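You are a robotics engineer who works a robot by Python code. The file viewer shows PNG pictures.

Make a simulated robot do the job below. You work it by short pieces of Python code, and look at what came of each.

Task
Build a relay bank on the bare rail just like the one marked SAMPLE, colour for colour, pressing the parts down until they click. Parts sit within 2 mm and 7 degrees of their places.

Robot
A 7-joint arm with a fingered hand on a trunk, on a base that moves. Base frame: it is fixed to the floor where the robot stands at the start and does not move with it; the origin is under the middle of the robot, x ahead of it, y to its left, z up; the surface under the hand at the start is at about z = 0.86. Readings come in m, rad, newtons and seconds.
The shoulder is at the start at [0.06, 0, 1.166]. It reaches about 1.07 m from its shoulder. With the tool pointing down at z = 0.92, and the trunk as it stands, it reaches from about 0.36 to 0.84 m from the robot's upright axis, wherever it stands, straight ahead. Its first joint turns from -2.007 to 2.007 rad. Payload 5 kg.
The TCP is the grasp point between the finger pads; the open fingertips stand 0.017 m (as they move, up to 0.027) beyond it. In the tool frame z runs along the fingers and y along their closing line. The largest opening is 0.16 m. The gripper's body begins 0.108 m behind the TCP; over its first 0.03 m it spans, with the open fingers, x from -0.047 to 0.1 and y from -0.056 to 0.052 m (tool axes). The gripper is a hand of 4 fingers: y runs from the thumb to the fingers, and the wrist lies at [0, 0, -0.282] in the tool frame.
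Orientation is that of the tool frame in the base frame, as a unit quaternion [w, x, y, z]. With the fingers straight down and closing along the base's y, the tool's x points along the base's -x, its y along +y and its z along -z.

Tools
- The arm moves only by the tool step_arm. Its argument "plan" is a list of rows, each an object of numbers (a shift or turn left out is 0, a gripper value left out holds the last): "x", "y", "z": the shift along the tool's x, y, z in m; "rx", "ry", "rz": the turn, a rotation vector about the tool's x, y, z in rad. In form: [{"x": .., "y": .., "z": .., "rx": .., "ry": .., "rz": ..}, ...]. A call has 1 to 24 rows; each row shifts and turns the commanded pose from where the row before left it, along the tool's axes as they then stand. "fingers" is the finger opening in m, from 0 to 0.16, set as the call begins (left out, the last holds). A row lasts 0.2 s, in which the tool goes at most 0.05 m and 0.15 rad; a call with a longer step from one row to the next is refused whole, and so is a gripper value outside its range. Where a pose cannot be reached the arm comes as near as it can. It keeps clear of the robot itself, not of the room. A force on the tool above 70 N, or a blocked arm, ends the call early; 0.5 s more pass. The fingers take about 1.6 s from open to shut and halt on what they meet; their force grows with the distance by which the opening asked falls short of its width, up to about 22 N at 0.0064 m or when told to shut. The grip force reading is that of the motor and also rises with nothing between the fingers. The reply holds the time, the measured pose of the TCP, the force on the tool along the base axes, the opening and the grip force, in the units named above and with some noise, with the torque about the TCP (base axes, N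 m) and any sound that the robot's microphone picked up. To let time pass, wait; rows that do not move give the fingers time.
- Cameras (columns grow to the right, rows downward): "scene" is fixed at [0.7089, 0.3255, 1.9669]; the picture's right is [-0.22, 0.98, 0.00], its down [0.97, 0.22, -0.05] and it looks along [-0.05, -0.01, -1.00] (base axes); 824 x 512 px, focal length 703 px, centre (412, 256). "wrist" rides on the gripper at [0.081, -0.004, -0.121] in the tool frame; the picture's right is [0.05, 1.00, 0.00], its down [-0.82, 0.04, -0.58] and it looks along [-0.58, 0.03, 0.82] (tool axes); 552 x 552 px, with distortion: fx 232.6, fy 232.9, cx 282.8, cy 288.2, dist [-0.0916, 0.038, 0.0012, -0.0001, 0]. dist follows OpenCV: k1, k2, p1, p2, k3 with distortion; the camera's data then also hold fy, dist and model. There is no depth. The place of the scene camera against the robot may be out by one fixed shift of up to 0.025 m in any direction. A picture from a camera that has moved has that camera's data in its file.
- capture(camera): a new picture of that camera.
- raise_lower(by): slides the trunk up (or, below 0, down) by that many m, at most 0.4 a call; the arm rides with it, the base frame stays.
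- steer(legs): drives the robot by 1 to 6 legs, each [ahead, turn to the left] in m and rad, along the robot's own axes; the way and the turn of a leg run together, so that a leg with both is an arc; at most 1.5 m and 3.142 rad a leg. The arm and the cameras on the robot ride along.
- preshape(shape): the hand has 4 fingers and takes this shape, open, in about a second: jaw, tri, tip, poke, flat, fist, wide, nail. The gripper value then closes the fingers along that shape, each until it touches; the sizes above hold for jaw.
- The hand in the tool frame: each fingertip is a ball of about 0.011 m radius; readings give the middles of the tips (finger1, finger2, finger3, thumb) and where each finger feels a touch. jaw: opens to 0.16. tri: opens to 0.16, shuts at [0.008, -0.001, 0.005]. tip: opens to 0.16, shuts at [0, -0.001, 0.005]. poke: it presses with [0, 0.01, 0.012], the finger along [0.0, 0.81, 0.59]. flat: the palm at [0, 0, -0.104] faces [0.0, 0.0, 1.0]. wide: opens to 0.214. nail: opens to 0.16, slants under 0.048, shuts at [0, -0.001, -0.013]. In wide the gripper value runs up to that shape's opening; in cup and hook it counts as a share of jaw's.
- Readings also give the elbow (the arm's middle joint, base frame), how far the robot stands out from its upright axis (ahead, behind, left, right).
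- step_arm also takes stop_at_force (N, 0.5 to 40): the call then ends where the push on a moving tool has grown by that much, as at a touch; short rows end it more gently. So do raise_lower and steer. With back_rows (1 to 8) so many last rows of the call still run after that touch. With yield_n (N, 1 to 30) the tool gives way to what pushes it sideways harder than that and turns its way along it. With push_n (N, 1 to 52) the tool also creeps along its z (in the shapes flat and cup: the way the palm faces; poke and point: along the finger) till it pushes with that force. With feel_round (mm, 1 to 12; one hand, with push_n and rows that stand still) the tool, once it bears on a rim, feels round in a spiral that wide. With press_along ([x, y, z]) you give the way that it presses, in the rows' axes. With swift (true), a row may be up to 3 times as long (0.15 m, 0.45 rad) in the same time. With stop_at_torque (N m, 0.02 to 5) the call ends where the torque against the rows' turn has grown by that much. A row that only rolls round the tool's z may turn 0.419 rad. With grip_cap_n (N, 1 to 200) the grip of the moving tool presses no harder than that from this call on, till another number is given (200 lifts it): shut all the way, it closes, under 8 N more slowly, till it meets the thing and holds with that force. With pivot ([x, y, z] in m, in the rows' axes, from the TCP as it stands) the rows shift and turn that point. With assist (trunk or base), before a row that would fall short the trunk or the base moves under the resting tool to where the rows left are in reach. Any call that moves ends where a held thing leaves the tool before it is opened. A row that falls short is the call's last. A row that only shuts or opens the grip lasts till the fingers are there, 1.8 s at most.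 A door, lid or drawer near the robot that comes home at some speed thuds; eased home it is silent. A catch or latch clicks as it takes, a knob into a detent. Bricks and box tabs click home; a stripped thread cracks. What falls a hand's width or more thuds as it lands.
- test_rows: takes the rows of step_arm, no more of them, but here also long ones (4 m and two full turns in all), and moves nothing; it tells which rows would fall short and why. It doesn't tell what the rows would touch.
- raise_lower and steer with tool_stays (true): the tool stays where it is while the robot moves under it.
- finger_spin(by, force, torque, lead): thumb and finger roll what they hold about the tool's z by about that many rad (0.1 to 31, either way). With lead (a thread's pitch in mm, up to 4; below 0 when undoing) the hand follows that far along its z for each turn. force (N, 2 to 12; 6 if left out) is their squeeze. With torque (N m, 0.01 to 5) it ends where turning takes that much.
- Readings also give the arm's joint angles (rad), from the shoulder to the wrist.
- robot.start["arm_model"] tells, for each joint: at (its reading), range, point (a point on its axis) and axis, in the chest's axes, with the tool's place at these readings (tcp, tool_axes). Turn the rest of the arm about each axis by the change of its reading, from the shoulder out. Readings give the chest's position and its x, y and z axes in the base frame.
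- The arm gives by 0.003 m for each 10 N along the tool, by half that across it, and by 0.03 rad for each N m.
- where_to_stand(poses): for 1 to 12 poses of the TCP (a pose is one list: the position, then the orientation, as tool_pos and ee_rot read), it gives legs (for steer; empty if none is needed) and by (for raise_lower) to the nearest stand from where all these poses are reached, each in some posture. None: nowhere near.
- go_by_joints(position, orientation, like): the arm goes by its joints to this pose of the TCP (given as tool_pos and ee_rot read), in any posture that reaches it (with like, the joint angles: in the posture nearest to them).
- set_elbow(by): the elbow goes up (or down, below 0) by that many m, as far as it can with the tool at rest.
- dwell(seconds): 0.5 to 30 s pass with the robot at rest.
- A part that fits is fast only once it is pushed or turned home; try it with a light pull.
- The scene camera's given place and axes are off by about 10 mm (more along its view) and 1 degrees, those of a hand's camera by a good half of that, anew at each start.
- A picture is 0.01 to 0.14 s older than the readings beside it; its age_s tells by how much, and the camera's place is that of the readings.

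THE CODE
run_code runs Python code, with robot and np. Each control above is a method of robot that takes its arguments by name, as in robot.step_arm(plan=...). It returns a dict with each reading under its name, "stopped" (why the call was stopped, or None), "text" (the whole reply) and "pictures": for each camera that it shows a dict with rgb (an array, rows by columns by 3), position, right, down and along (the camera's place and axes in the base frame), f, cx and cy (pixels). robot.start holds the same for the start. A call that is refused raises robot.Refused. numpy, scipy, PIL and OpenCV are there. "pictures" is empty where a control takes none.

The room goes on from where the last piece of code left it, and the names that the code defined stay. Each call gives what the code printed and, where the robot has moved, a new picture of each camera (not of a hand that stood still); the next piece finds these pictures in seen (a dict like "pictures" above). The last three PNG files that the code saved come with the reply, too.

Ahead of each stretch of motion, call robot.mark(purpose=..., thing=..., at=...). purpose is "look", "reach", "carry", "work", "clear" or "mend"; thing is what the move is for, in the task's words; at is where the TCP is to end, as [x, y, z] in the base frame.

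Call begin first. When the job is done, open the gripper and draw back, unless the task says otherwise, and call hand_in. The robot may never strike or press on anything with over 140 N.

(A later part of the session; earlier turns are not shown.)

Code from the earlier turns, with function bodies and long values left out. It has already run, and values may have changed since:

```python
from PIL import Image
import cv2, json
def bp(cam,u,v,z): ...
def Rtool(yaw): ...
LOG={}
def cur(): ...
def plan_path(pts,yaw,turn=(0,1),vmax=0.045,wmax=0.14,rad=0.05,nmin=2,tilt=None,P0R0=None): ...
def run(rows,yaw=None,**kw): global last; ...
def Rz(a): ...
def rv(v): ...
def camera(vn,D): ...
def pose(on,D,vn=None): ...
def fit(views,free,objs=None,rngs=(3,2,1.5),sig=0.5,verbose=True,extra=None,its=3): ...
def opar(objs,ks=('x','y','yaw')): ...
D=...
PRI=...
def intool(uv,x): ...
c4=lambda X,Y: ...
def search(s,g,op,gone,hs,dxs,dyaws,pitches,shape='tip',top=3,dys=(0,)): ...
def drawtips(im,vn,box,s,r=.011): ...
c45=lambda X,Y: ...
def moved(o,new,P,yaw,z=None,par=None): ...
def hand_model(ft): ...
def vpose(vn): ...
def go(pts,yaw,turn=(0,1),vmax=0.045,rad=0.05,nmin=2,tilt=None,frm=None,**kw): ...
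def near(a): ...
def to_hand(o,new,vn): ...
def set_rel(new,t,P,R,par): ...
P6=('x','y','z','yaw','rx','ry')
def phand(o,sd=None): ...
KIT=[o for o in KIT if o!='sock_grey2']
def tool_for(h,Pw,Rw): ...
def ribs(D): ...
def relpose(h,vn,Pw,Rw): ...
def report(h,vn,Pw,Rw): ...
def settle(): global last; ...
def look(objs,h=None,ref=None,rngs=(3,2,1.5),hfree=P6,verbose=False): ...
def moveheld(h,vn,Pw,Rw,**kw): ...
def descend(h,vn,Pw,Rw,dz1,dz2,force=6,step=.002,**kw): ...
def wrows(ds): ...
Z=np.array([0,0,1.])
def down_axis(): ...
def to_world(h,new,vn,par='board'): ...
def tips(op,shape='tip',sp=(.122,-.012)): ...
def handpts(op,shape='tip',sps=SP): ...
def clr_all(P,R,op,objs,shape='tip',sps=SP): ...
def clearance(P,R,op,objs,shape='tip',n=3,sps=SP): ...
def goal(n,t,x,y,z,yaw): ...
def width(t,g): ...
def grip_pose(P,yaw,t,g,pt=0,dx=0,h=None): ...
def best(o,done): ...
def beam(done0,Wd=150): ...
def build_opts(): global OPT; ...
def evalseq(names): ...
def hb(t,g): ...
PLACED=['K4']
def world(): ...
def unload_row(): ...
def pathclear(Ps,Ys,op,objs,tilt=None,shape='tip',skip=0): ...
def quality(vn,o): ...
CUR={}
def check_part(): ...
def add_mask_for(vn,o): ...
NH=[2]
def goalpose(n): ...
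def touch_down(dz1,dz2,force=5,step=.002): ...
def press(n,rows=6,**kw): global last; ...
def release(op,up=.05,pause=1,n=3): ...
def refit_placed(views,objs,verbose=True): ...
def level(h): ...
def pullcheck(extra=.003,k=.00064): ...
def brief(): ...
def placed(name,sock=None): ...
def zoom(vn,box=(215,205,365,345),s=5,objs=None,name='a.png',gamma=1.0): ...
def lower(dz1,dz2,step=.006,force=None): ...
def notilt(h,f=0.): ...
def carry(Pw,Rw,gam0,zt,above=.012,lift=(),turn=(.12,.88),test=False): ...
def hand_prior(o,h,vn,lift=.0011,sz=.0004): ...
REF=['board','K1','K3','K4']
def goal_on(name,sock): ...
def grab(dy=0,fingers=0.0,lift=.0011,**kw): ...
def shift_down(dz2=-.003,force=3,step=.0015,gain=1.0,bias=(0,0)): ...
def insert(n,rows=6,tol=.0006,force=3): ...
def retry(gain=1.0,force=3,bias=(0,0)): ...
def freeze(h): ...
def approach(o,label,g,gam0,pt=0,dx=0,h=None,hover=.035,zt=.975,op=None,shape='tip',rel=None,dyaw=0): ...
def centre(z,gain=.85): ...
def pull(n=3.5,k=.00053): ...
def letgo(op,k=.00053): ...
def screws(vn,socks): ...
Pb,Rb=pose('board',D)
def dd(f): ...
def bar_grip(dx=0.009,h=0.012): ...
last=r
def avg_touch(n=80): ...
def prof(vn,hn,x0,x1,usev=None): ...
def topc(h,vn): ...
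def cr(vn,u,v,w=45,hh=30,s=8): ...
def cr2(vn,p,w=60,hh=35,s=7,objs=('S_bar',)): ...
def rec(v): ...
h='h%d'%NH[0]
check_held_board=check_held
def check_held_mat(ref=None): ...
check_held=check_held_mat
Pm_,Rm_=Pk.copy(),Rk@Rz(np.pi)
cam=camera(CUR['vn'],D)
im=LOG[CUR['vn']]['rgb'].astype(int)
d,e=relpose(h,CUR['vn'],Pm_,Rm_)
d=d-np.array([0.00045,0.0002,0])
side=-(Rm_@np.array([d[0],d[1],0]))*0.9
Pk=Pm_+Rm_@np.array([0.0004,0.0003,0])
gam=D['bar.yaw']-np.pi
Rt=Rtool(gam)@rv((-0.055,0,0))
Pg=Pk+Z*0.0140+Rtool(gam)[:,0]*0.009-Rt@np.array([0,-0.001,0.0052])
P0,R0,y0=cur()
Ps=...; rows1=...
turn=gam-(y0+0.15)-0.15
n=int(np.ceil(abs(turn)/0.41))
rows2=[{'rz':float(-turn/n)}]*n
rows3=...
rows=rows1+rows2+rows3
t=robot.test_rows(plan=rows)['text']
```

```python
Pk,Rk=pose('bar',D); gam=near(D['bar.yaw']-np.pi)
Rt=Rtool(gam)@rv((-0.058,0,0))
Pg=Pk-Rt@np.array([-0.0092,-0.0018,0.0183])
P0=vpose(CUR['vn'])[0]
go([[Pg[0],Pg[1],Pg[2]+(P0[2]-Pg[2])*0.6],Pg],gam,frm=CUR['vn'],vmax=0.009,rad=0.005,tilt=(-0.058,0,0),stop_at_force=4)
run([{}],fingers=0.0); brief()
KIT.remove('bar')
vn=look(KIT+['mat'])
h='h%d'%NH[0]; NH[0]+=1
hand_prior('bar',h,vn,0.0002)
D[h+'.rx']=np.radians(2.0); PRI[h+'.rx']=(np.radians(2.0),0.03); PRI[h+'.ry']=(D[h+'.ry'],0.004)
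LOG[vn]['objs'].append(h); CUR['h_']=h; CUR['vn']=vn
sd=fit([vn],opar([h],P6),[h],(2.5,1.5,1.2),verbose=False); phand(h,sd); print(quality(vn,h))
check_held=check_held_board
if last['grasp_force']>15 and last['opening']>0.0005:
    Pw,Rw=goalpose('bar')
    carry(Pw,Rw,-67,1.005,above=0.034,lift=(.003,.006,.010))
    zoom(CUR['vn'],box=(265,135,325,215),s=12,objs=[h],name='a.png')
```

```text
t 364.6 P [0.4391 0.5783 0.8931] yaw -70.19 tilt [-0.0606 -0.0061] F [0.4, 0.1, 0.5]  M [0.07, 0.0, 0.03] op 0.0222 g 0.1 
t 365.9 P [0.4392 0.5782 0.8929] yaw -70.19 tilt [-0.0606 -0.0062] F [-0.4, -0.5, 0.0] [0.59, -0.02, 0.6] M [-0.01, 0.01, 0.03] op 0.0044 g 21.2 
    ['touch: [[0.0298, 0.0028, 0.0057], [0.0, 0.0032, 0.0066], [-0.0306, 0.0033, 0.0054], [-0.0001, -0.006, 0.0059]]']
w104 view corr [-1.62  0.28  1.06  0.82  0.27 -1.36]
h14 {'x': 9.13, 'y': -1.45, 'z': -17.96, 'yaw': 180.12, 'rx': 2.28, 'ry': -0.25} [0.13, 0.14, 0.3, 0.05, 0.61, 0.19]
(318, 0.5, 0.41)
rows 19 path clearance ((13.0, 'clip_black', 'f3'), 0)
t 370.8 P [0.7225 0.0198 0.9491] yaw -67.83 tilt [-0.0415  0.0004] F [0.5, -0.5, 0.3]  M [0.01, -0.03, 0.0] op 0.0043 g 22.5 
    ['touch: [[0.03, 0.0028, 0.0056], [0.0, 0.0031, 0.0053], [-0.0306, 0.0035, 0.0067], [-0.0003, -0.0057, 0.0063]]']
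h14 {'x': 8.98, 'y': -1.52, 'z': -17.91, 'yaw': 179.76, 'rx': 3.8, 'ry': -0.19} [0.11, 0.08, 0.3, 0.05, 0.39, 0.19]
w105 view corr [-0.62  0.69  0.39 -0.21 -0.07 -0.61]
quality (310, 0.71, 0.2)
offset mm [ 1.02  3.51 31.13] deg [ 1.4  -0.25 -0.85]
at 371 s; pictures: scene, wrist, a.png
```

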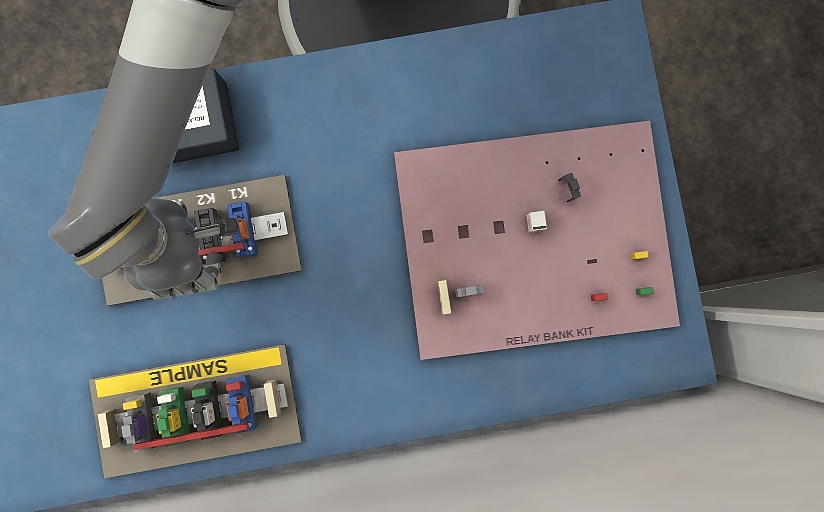

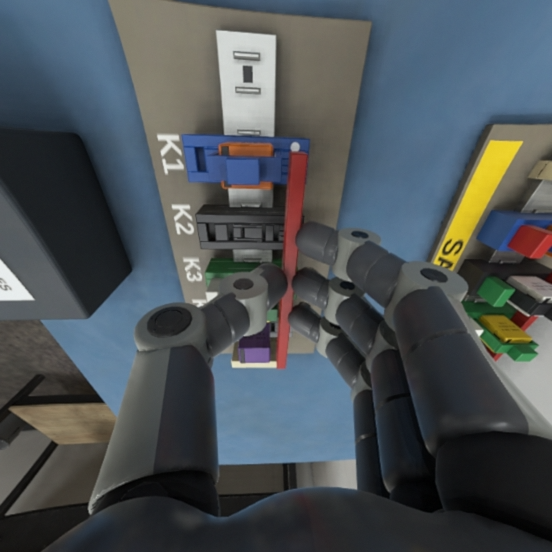

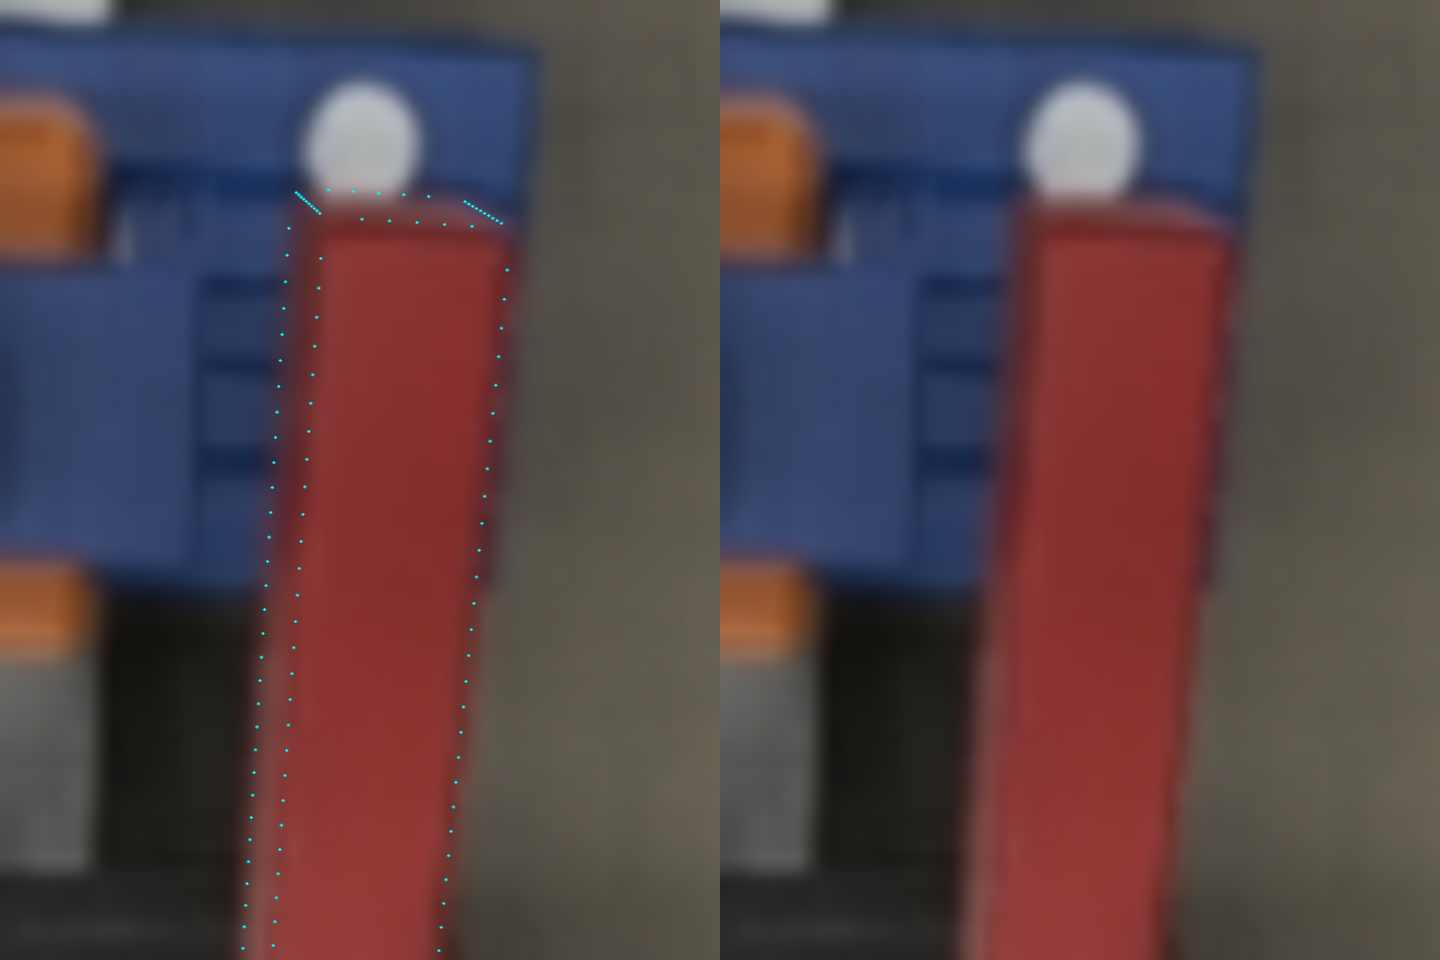

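```python
PRI[h+'.rx']=(D[h+'.rx'],0.004)
Pw,Rw0=goalpose('bar'); Rw=Rw0@rv((np.radians(1.3),0,0)); Pw=Pw+Rw0@np.array([0.0,-0.00012,0])
CUR.update(Pw=Pw,Rw=Rw)
print(tool_for(h,Pw,Rw))
lower(.026,.0145,force=3)
centre(.0108)
```

```text
(array([0.7244, 0.0205, 0.917 ]), np.float64(-1.1689342386432424), array([-0.0437, -0.0036,  0.0001]))
t 372.7 P [0.7247 0.0202 0.9329] yaw -67.09 tilt [-0.0445 -0.0002] F [0.0, -1.0, -0.2]  M [0.02, -0.01, 0.03] op 0.0043 g 21.8 
    ['touch: [[0.0308, 0.0034, 0.0057], [0.0004, 0.0036, 0.006], [-0.0296, 0.003, 0.0073], [-0.0003, -0.0054, 0.0065]]']
h14 {'x': 8.45, 'y': -1.59, 'z': -17.84, 'yaw': 179.79, 'rx': 3.77, 'ry': -0.11} [0.14, 0.05, 0.31, 0.05, 0.2, 0.19]
w106 view corr [-0.86  0.16  0.64 -0.34 -0.4  -0.41]
quality (311, 0.67, 0.28)
offset mm [ 0.73  0.88 15.03] deg [ 0.01 -0.11  0.04]
t 374.1 P [0.7271 0.0201 0.9291] yaw -67.10 tilt [-0.0446 -0.    ] F [0.1, -0.1, -0.6] [-0.17, -0.49, -0.57] M [0.02, -0.03, 0.04] op 0.0043 g 21.8 
    ['touch: [[0.0297, 0.0028, 0.0063], [0.0005, 0.0028, 0.0052], [-0.0299, 0.003, 0.007], [0.0001, -0.0045, 0.0061]]']
h14 {'x': 8.84, 'y': -1.54, 'z': -17.92, 'yaw': 179.79, 'rx': 3.76, 'ry': -0.14} [0.11, 0.06, 0.3, 0.05, 0.2, 0.19]
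w107 view corr [-0.38  1.    1.56  0.34 -0.11 -0.52]
quality (311, 0.59, 0.33)
offset mm [-0.08 -0.21 11.08] deg [-0.01 -0.11  0.04]
at 374 s; pictures: scene, wrist
```

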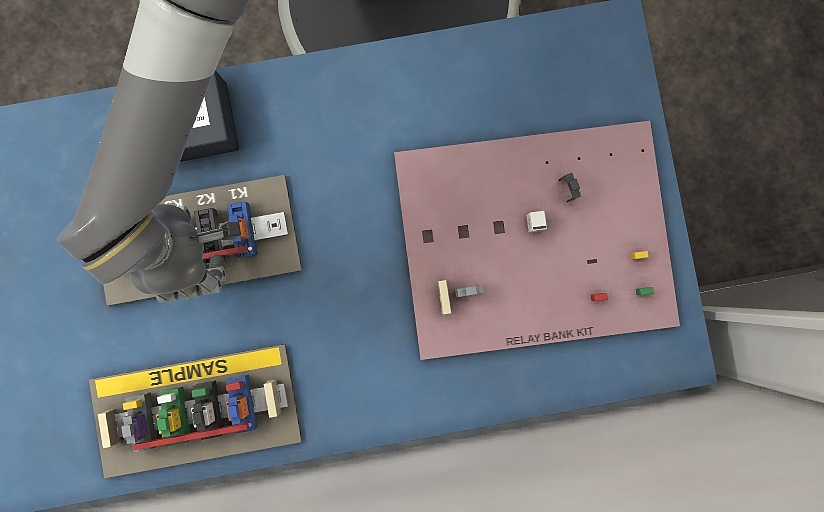

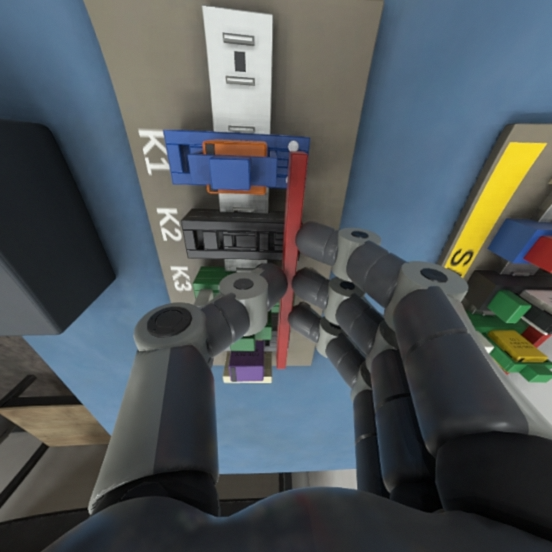

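```python
shift_down(force=3,gain=0.8); print(CUR['snap'])
```

```text
t 376.9 P [0.7265 0.0193 0.9172] yaw -66.95 tilt [-0.0448 -0.0033] F [0.3, 0.4, 0.9]  M [-0.02, -0.01, 0.03] op 0.0043 g 21.9 STOP stopped in row 12: the force on the tool changed by as much as was ask
    ['touch: [[0.03, 0.0027, 0.0056], [-0.0006, 0.003, 0.0059], [-0.0298, 0.0025, 0.0062], [0.0001, -0.0051, 0.0059]]']
h14 {'x': 8.25, 'y': -1.77, 'z': -17.71, 'yaw': 179.64, 'rx': 3.75, 'ry': -0.14} [0.14, 0.05, 0.32, 0.04, 0.2, 0.19]
w108 view corr [-0.85  1.48  2.25 -1.11  0.51 -0.5 ]
quality (314, 0.67, 0.24)
offset mm [ 0.32  0.07 -0.07] deg [-0.02  0.04 -0.1 ]
False
at 377 s; pictures: scene, wrist
```

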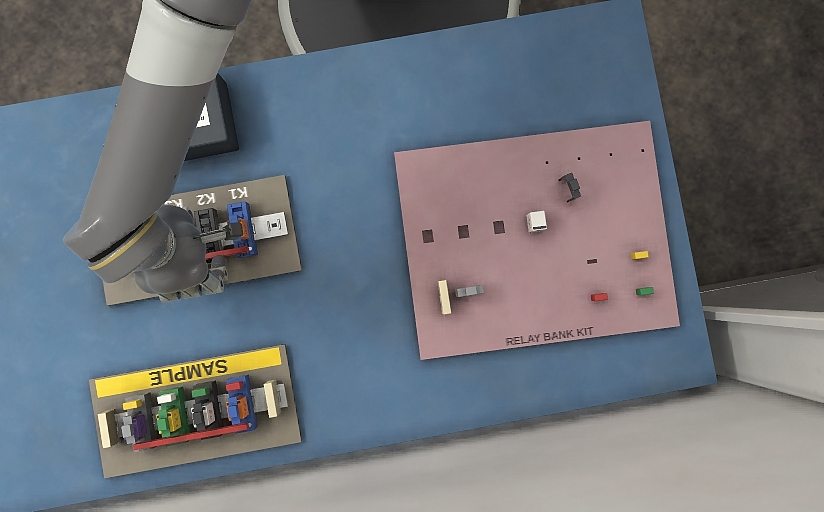

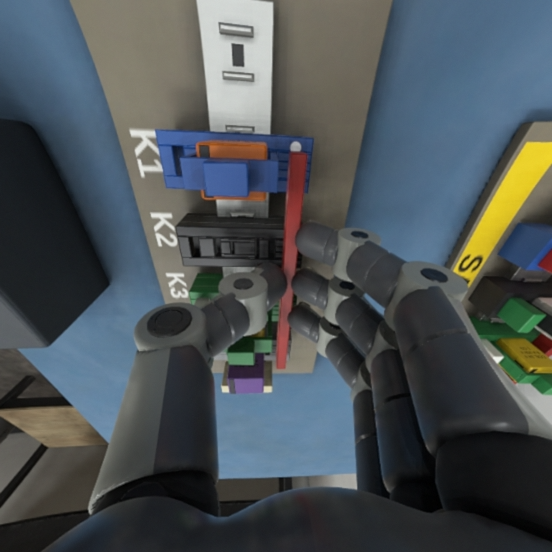

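```python
ok=press(22,6); print(ok)
```

```text
t 378.3 P [0.7258 0.02   0.9165] yaw -67.13 tilt [-0.0486 -0.0062] F [-3.2, 0.5, 21.8] [-3.16, 1.07, 16.79] M [-0.03, 0.1, -0.06] op 0.0047 g 21.7 
    ['touch: [[0.0292, 0.0034, 0.0044], [-0.0007, 0.003, 0.0051], [-0.0294, 0.0028, 0.0063], [0.0021, -0.0067, 0.0064]]']
False
at 378 s; pictures: scene, wrist
```

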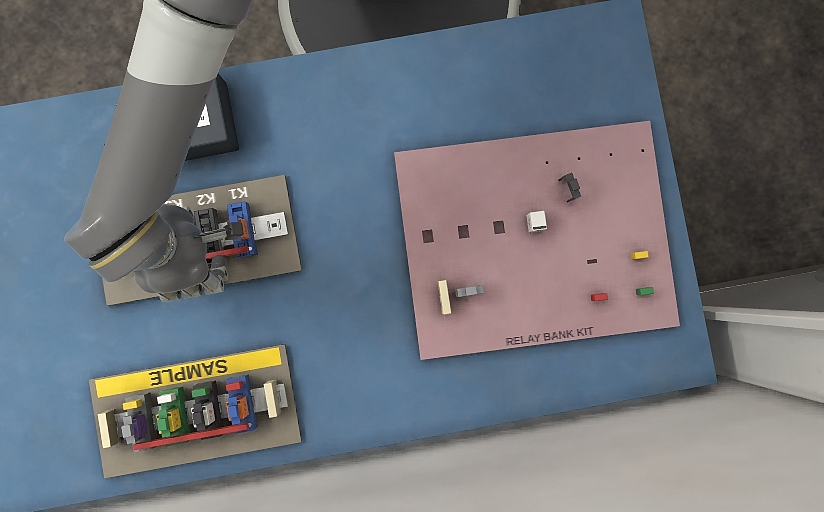

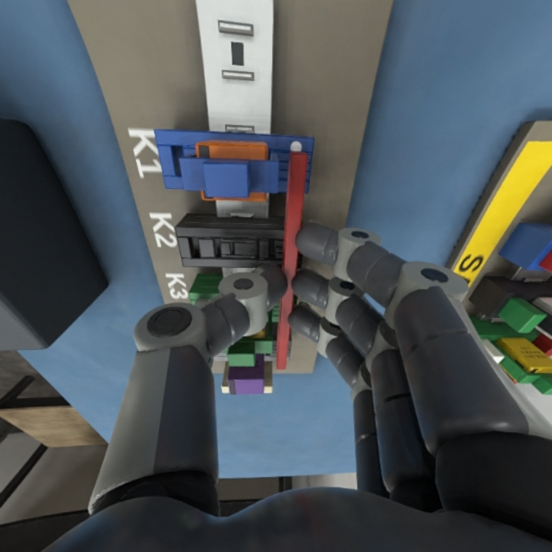

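```python
robot.mark(purpose='mend',thing='red bar',at=[0.7265,0.0195,0.9172])
F=np.array(last['contact_force'])
d=np.r_[F[:2]*0.00016,F[2]*0.00055]
run(wrows([d*0.5,d*0.5,Z*0.0025,Z*0,Z*0,Z*0,Z*0])); brief()
check_held()
```

```text
t 379.8 P [0.7263 0.0201 0.9205] yaw -66.53 tilt [-0.0439 -0.0048] F [-0.3, -0.2, -0.6] [-0.18, 0.07, -0.32] M [0.02, 0.01, -0.01] op 0.0041 g 22.2 
    ['touch: [[0.0299, 0.003, 0.0054], [-0.0006, 0.0031, 0.0066], [-0.0304, 0.0036, 0.0068], [-0.0001, -0.0054, 0.0052]]']
h14 {'x': 8.02, 'y': -1.51, 'z': -17.93, 'yaw': 179.53, 'rx': 3.75, 'ry': -0.26} [0.14, 0.05, 0.29, 0.05, 0.2, 0.18]
w109 view corr [-0.79  0.3   1.2   0.12 -0.15 -0.73]
quality (314, 0.66, 0.26)
offset mm [0.41 0.13 2.4 ] deg [-0.07 -0.02  0.21]
at 380 s; pictures: scene, wrist
```

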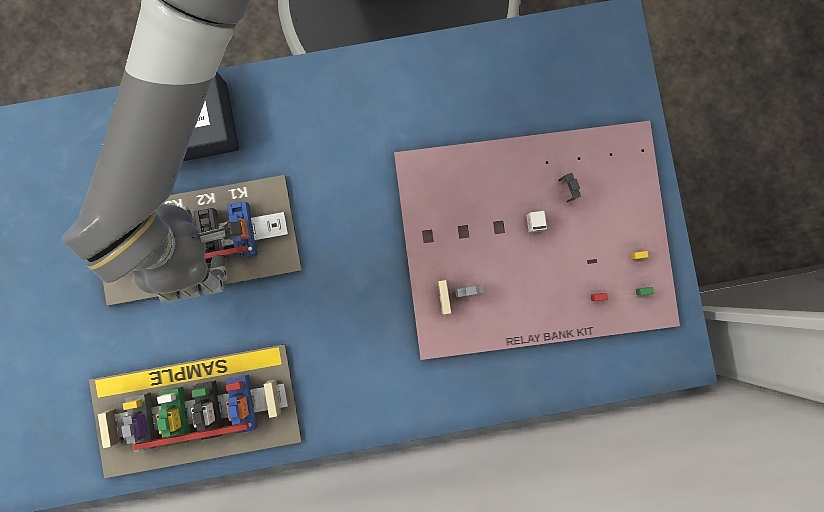

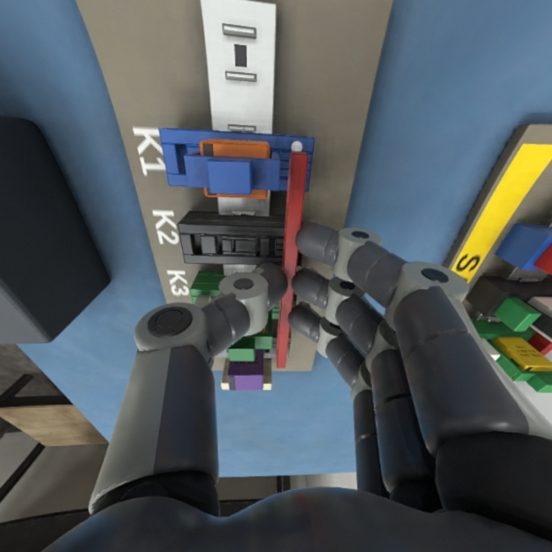

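```python
acc=[]
for i in range(12):
    r=robot.capture(camera='scene'); acc.append(r['pictures']['scene']['rgb'].astype(np.float32))
sc=np.mean(acc,0)
def big(im,box,s,gamma=0.8):
    o=cv2.resize(im[box[1]:box[3],box[0]:box[2]].astype(np.float32),None,fx=s,fy=s,interpolation=cv2.INTER_CUBIC)
    return (np.clip(o/255,0,1)**gamma*255).astype(np.uint8)
Image.fromarray(big(sc,(80,330,315,490),7)).save('a.png')
print([ (k,'dist' in LOG[k]) for k in LOG if not k.startswith('w')])
ims=[big(LOG[v]['rgb'],b,4) for v,b in [('w47',(130,340,400,500)),('w44',(130,340,400,500))]]
Image.fromarray(np.vstack(ims)).save('b.png')
Image.fromarray(np.hstack([big(LOG[v]['rgb'],(0,0,552,552),1.6) for v in ['w0','w3']])).save('c.png')
```

```text
[('s0', False), ('s1', False), ('s2', False), ('s3', False)]
at 380 s; pictures: a.png, b.png, c.png
```

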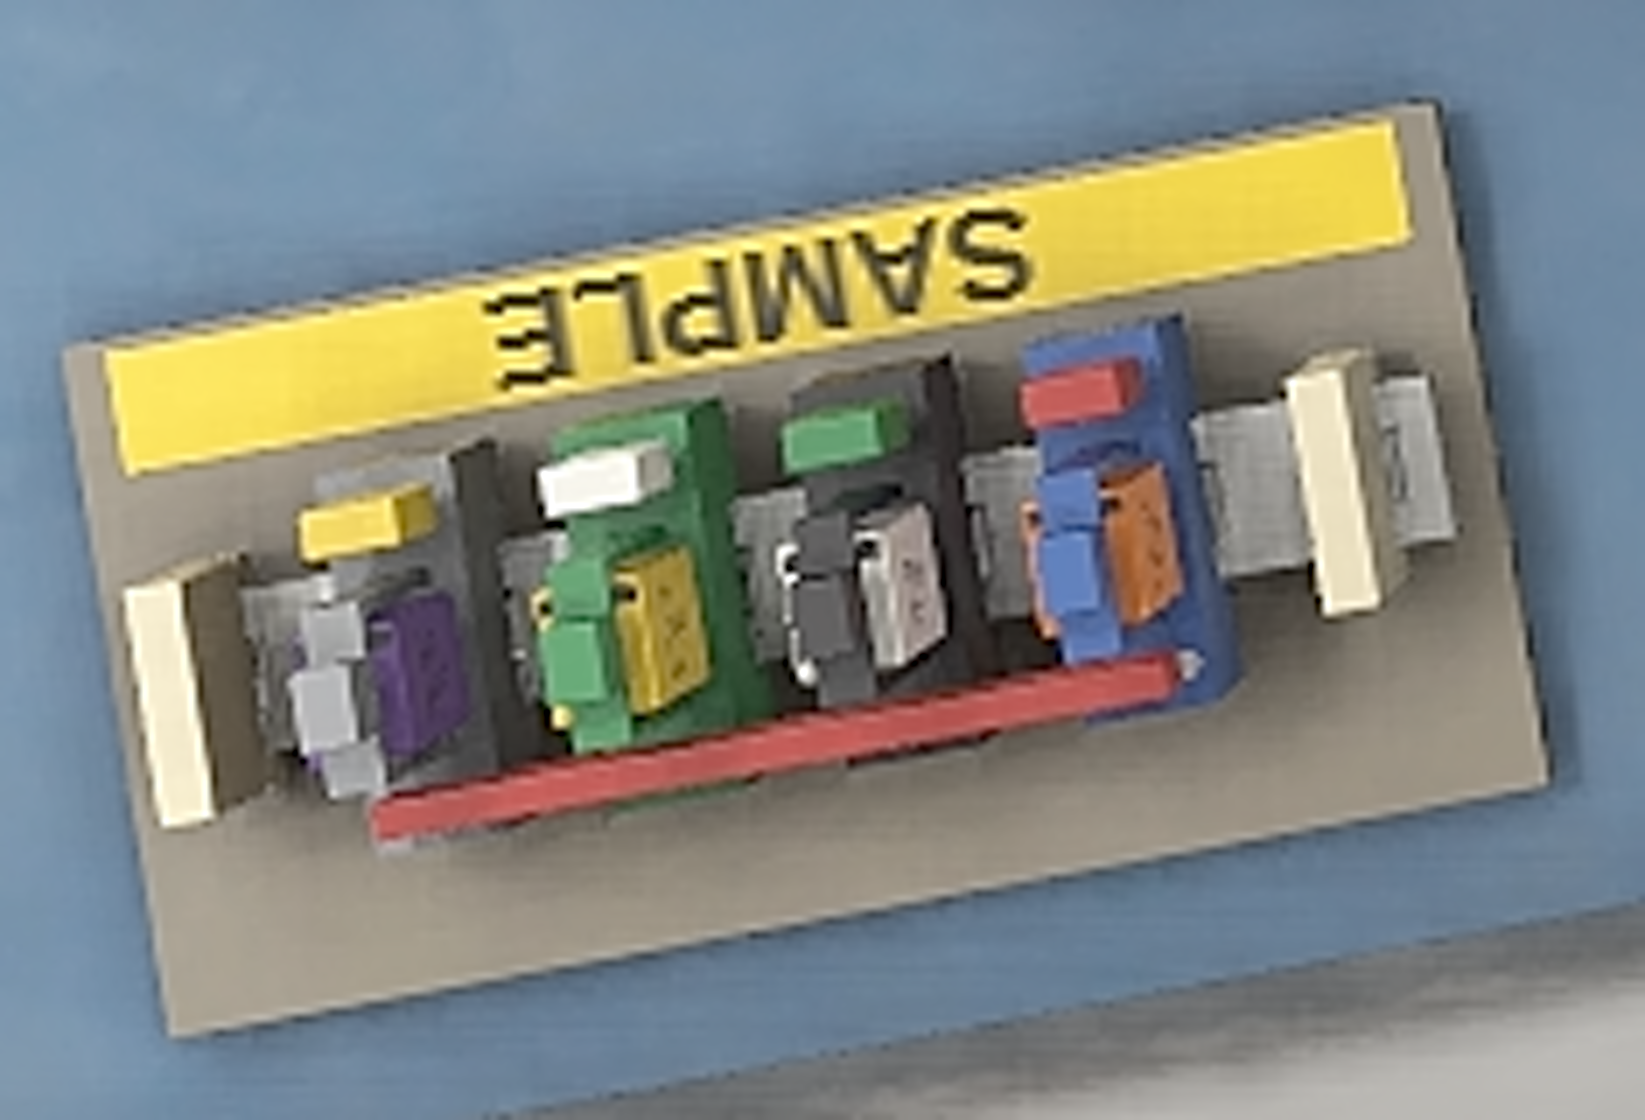

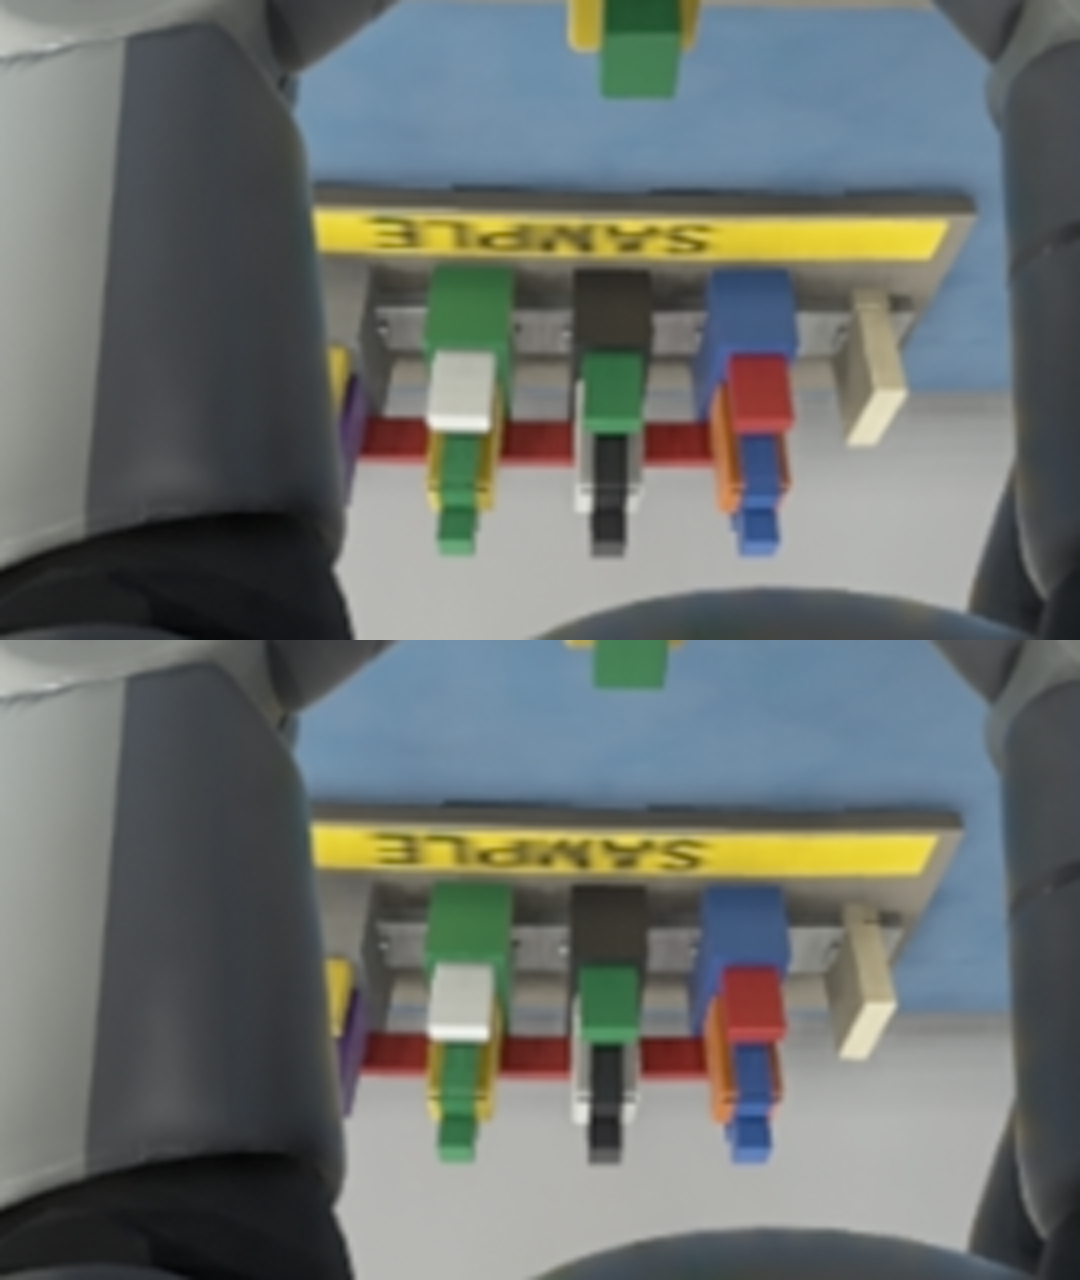

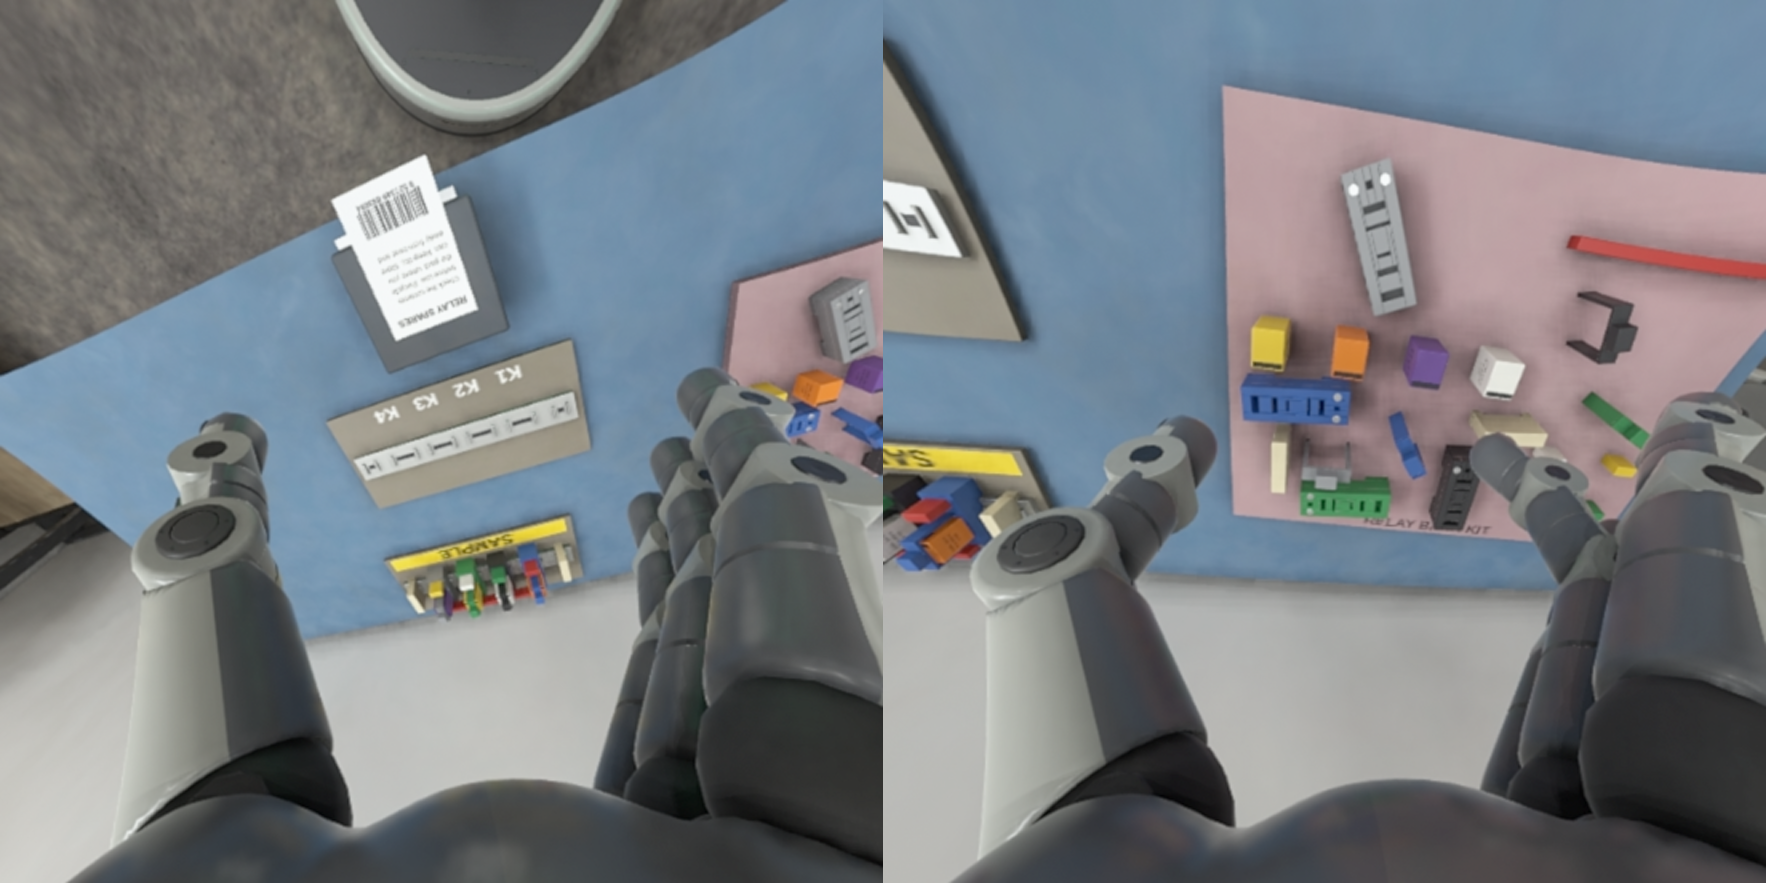

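```python
robot.mark(purpose='work',thing='red bar',at=[0.7263,0.0201,0.9172])
run(wrows([-Z*0.0015]*4),stop_at_force=3); brief()
robot.mark(purpose='clear',thing='red bar',at=[0.7263,0.0201,0.99])
run(wrows([Z*0.0002,Z*0.0006,Z*0.005,Z*0.015,Z*0.025,Z*0.022,Z*0.008]),fingers=0.018); brief()
for p_ in P6: D['B0.'+p_]=D.get('G_bar.'+p_,0.0)
PLACED.append('B0')
vn=look(PLACED+['board'],ref=REF)
sd=fit([vn],opar(['B0'])+opar(['K2'],P6),['B0','K2'],(3,2,1.5),verbose=False); phand('B0',sd); phand('K2',sd)
zoom(vn,box=(215,130,345,330),s=5,objs=PLACED,name='a.png',gamma=0.7)
```

```text
t 381.1 P [0.7261 0.0196 0.9177] yaw -66.50 tilt [-0.0445 -0.0058] F [-0.2, 0.9, 0.5]  M [-0.06, 0.01, -0.02] op 0.0041 g 21.3 STOP stopped in row 4: the force on the tool changed by as much as was aske
    ['touch: [[0.0305, 0.0032, 0.0052], [-0.0006, 0.0023, 0.0058], [-0.0302, 0.0029, 0.0064], [0.0006, -0.0053, 0.0065]]']
t 383.8 P [0.7249 0.0196 0.9924] yaw -66.55 tilt [-0.0441 -0.0047] F [-0.3, 0.2, 1.1]  M [0.01, 0.02, -0.02] op 0.0187 g 0.1 
w110 view corr [-0.79  1.54 -0.34  0.75 -0.09  0.55]
B0 {'x': 31.36, 'y': 0.55, 'z': 27.94, 'yaw': 90.06, 'rx': 0.0, 'ry': 0.0} [0.06, 0.2, 0.07]
K2 {'x': 0.46, 'y': 25.65, 'z': 1.88, 'yaw': 0.14, 'rx': 1.88, 'ry': 0.46} [0.26, 0.2, 0.33, 0.26, 0.42, 0.73]
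at 384 s; pictures: scene, wrist, a.png
```

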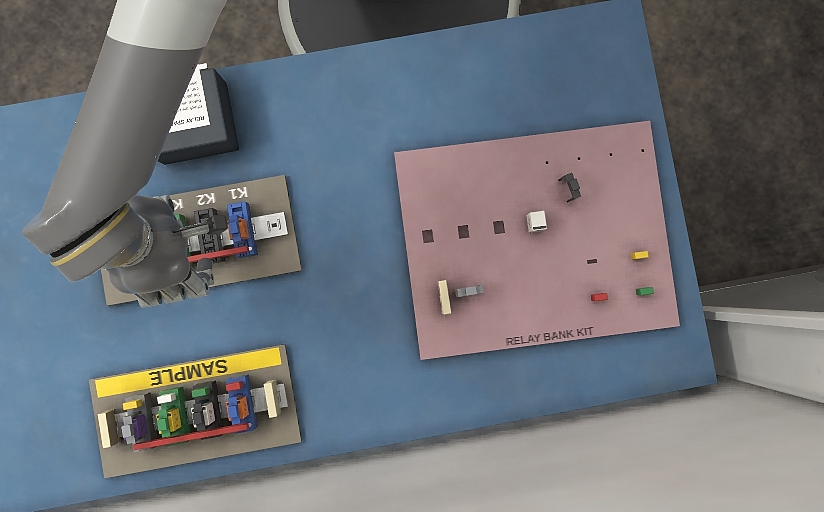

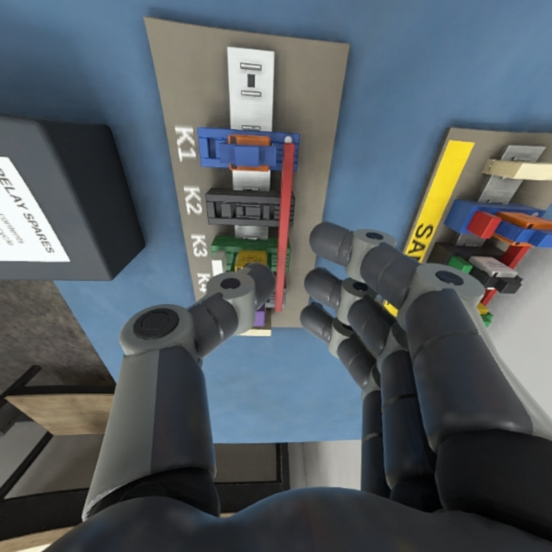

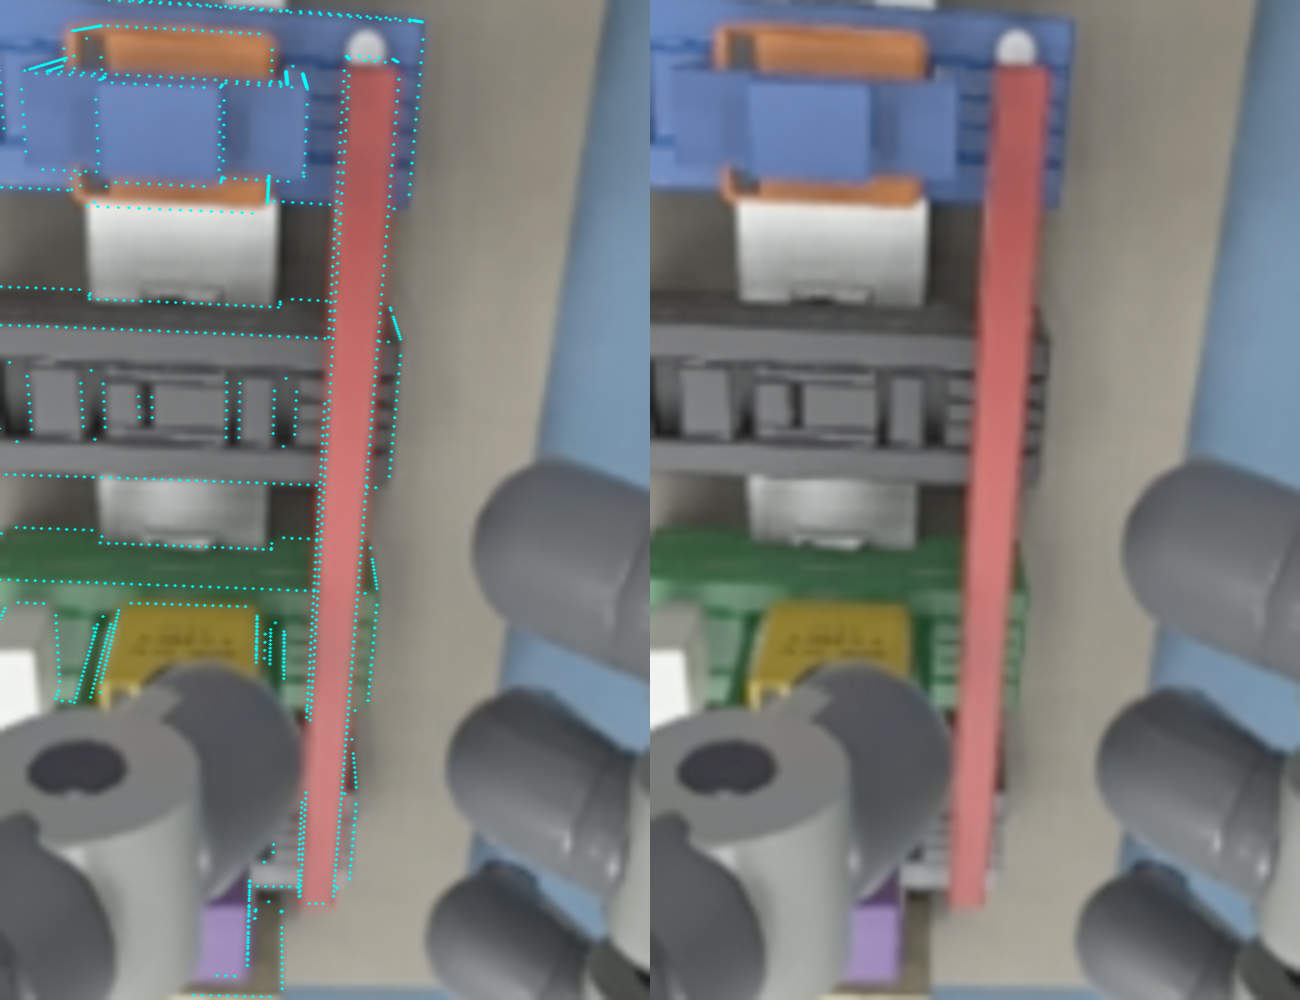

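```python
D['K2.x']=0.00063; D['K2.y']=0.0256; D['K2.z']=0.0019; D['K2.rx']=np.radians(1.85); D['K2.ry']=0.0; D['K2.yaw']=0.003
Pk,_=pose('stopA',D)
G=grip_pose(Pk,D['stopA.yaw'],'stop',-90,0,0,0.030)
print(clearance(*G,0.059,[o for o in KIT if o!='stopA']))
Pg,Rg=goalpose('stopA'); yg=np.arctan2(Rg[1,0],Rg[0,0]); print(Pg,np.degrees(yg),np.round(Rb.T@(Pg-Pb)*1000,1))
G2=grip_pose(Pg,yg,'stop',-90,0,0,0.030)
print(clearance(*G2,0.060,PLACED+['box']))
robot.mark(purpose='reach',thing='end stop',at=[round(float(x),4) for x in G[0]])
last=robot.preshape(shape='tip')
ok=approach('stopA','end stop',-90,-69,h=.030,zt=0.995,op=.059); print(ok)
zoom(CUR['vn'],box=(200,200,380,360),s=4,objs=KIT,name='a.png')
```

```text
[(25.4, 'clip_grey', 'th'), (99, 'clip_black', ''), (99, 'tag_green', '')]
[0.6512 0.1128 0.8727] 22.717484036446862 [ -0.  122.5   1.5]
[(21.9, 'K1', 'th'), (28.4, 'B0', 'f2'), (33.6, 'R1', 'f2')]
rows 11 path clearance ((21.2, 'stopA', 'f2'), 10) grip clearance [(25.4, 'clip_grey', 'th'), (99, 'clip_black', '')]
t 387.4 P [0.7048 0.388  0.9465] yaw -68.90 tilt [ 0.0017 -0.0065] F [0.3, 0.0, 0.2]  M [0.0, -0.01, 0.0] op 0.0592 g 0.0 
w111 view corr [-0.07  0.15  0.27  0.02  0.35 -0.21]
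stopA moved [ 0.08 -0.05  0.  ] -0.06 quality (116, 0.84, 0.22) tips [[0.0299, 0.1241, -0.0141], [-0.0002, 0.04, 0.006], [-0.0295, 0.1238, -0.0138], [-0.0002, -0.0431, 0.004]]
True
at 388 s; pictures: scene, wrist, a.png
```

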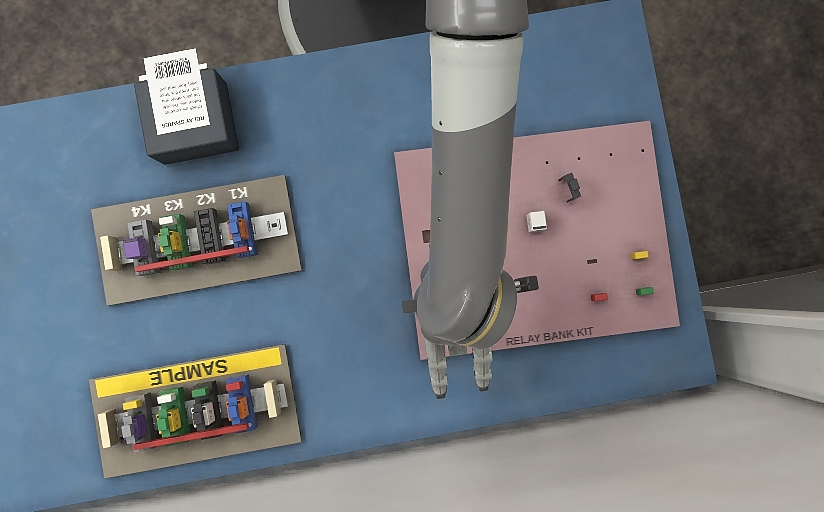

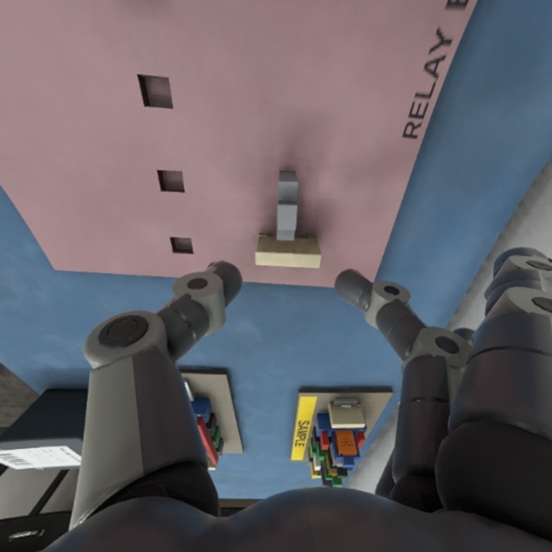

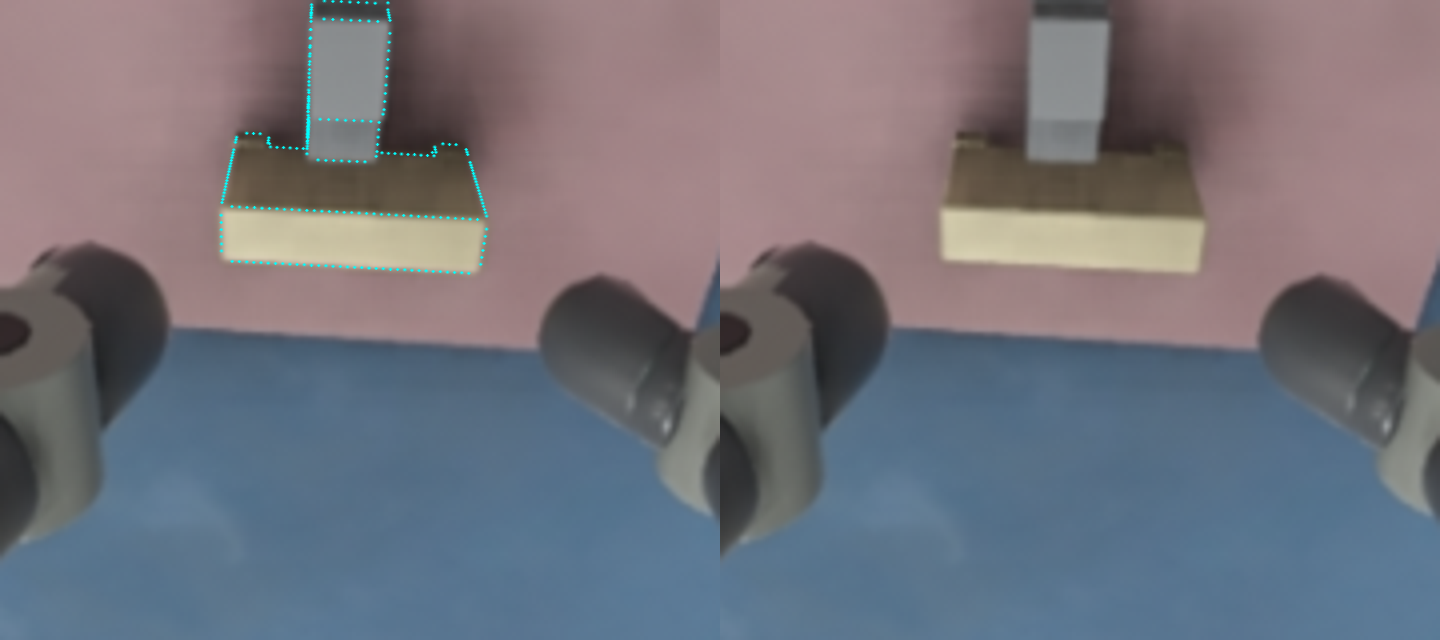

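```python
ok=grab(fingers=.035); print(ok)
if ok:
    h=CUR['h_']
    Pw,Rw=goalpose('stopA')
    Pt,y_,tl=tool_for(h,Pw,Rw)
    if abs((np.degrees(y_)+67+180)%360-180)>90: Rw=Rw@Rz(np.pi)
    carry(Pw,Rw,-67,1.0,above=.014,lift=(.004,))
    zoom(CUR['vn'],box=(200,150,380,360),s=4,objs=PLACED+[h],name='a.png')
```

```text
t 390.0 P [0.7041 0.3883 0.9093] yaw -69.29 tilt [0.0013 0.003 ] F [-0.3, -0.1, -0.1]  M [0.0, 0.02, -0.01] op 0.0596 g 0.0 
t 391.1 P [0.704  0.3883 0.9089] yaw -69.29 tilt [0.001  0.0036] F [0.2, -0.5, 0.0] [0.22, -0.01, -0.18] M [0.0, 0.01, 0.01] op 0.0451 g 22.3 
    ['touch: [-, [-0.0003, 0.0235, 0.0055], -, [-0.0003, -0.026, 0.0039]]']
w112 view corr [-1.28 -0.27  1.45 -0.44  0.02 -1.1 ]
h15 {'x': 0.9, 'y': 0.17, 'z': -33.02, 'yaw': 90.13, 'rx': -0.11, 'ry': -0.02} 
h15 {'x': 0.51, 'y': -0.31, 'z': -33.53, 'yaw': 90.62, 'rx': 1.04, 'ry': -0.48} [0.23, 0.17, 0.31, 0.37, 0.33, 0.45]
quality (122, 0.8, 0.25)
True
rows 12 path clearance ((21.2, 'clip_grey', 'th'), 0)
t 394.1 P [0.6517 0.1133 0.9208] yaw -68.03 tilt [ 0.0071 -0.0171] F [-0.5, -0.1, -0.2]  M [-0.01, 0.01, 0.0] op 0.0445 g 22.5 
    ['touch: [-, [-0.001, 0.0242, 0.0062], -, [-0.0006, -0.0254, 0.0041]]']
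h15 {'x': 0.75, 'y': -0.11, 'z': -33.47, 'yaw': 90.58, 'rx': 0.75, 'ry': -0.34} [0.19, 0.17, 0.31, 0.37, 0.26, 0.49]
w113 view corr [-0.86  0.61 -0.15 -0.16  0.37  0.47]
quality (131, 0.82, 0.2)
offset mm [-0.35 -0.87 14.43] deg [-0.27 -0.1  -0.11]
at 395 s; pictures: scene, wrist, a.png
```

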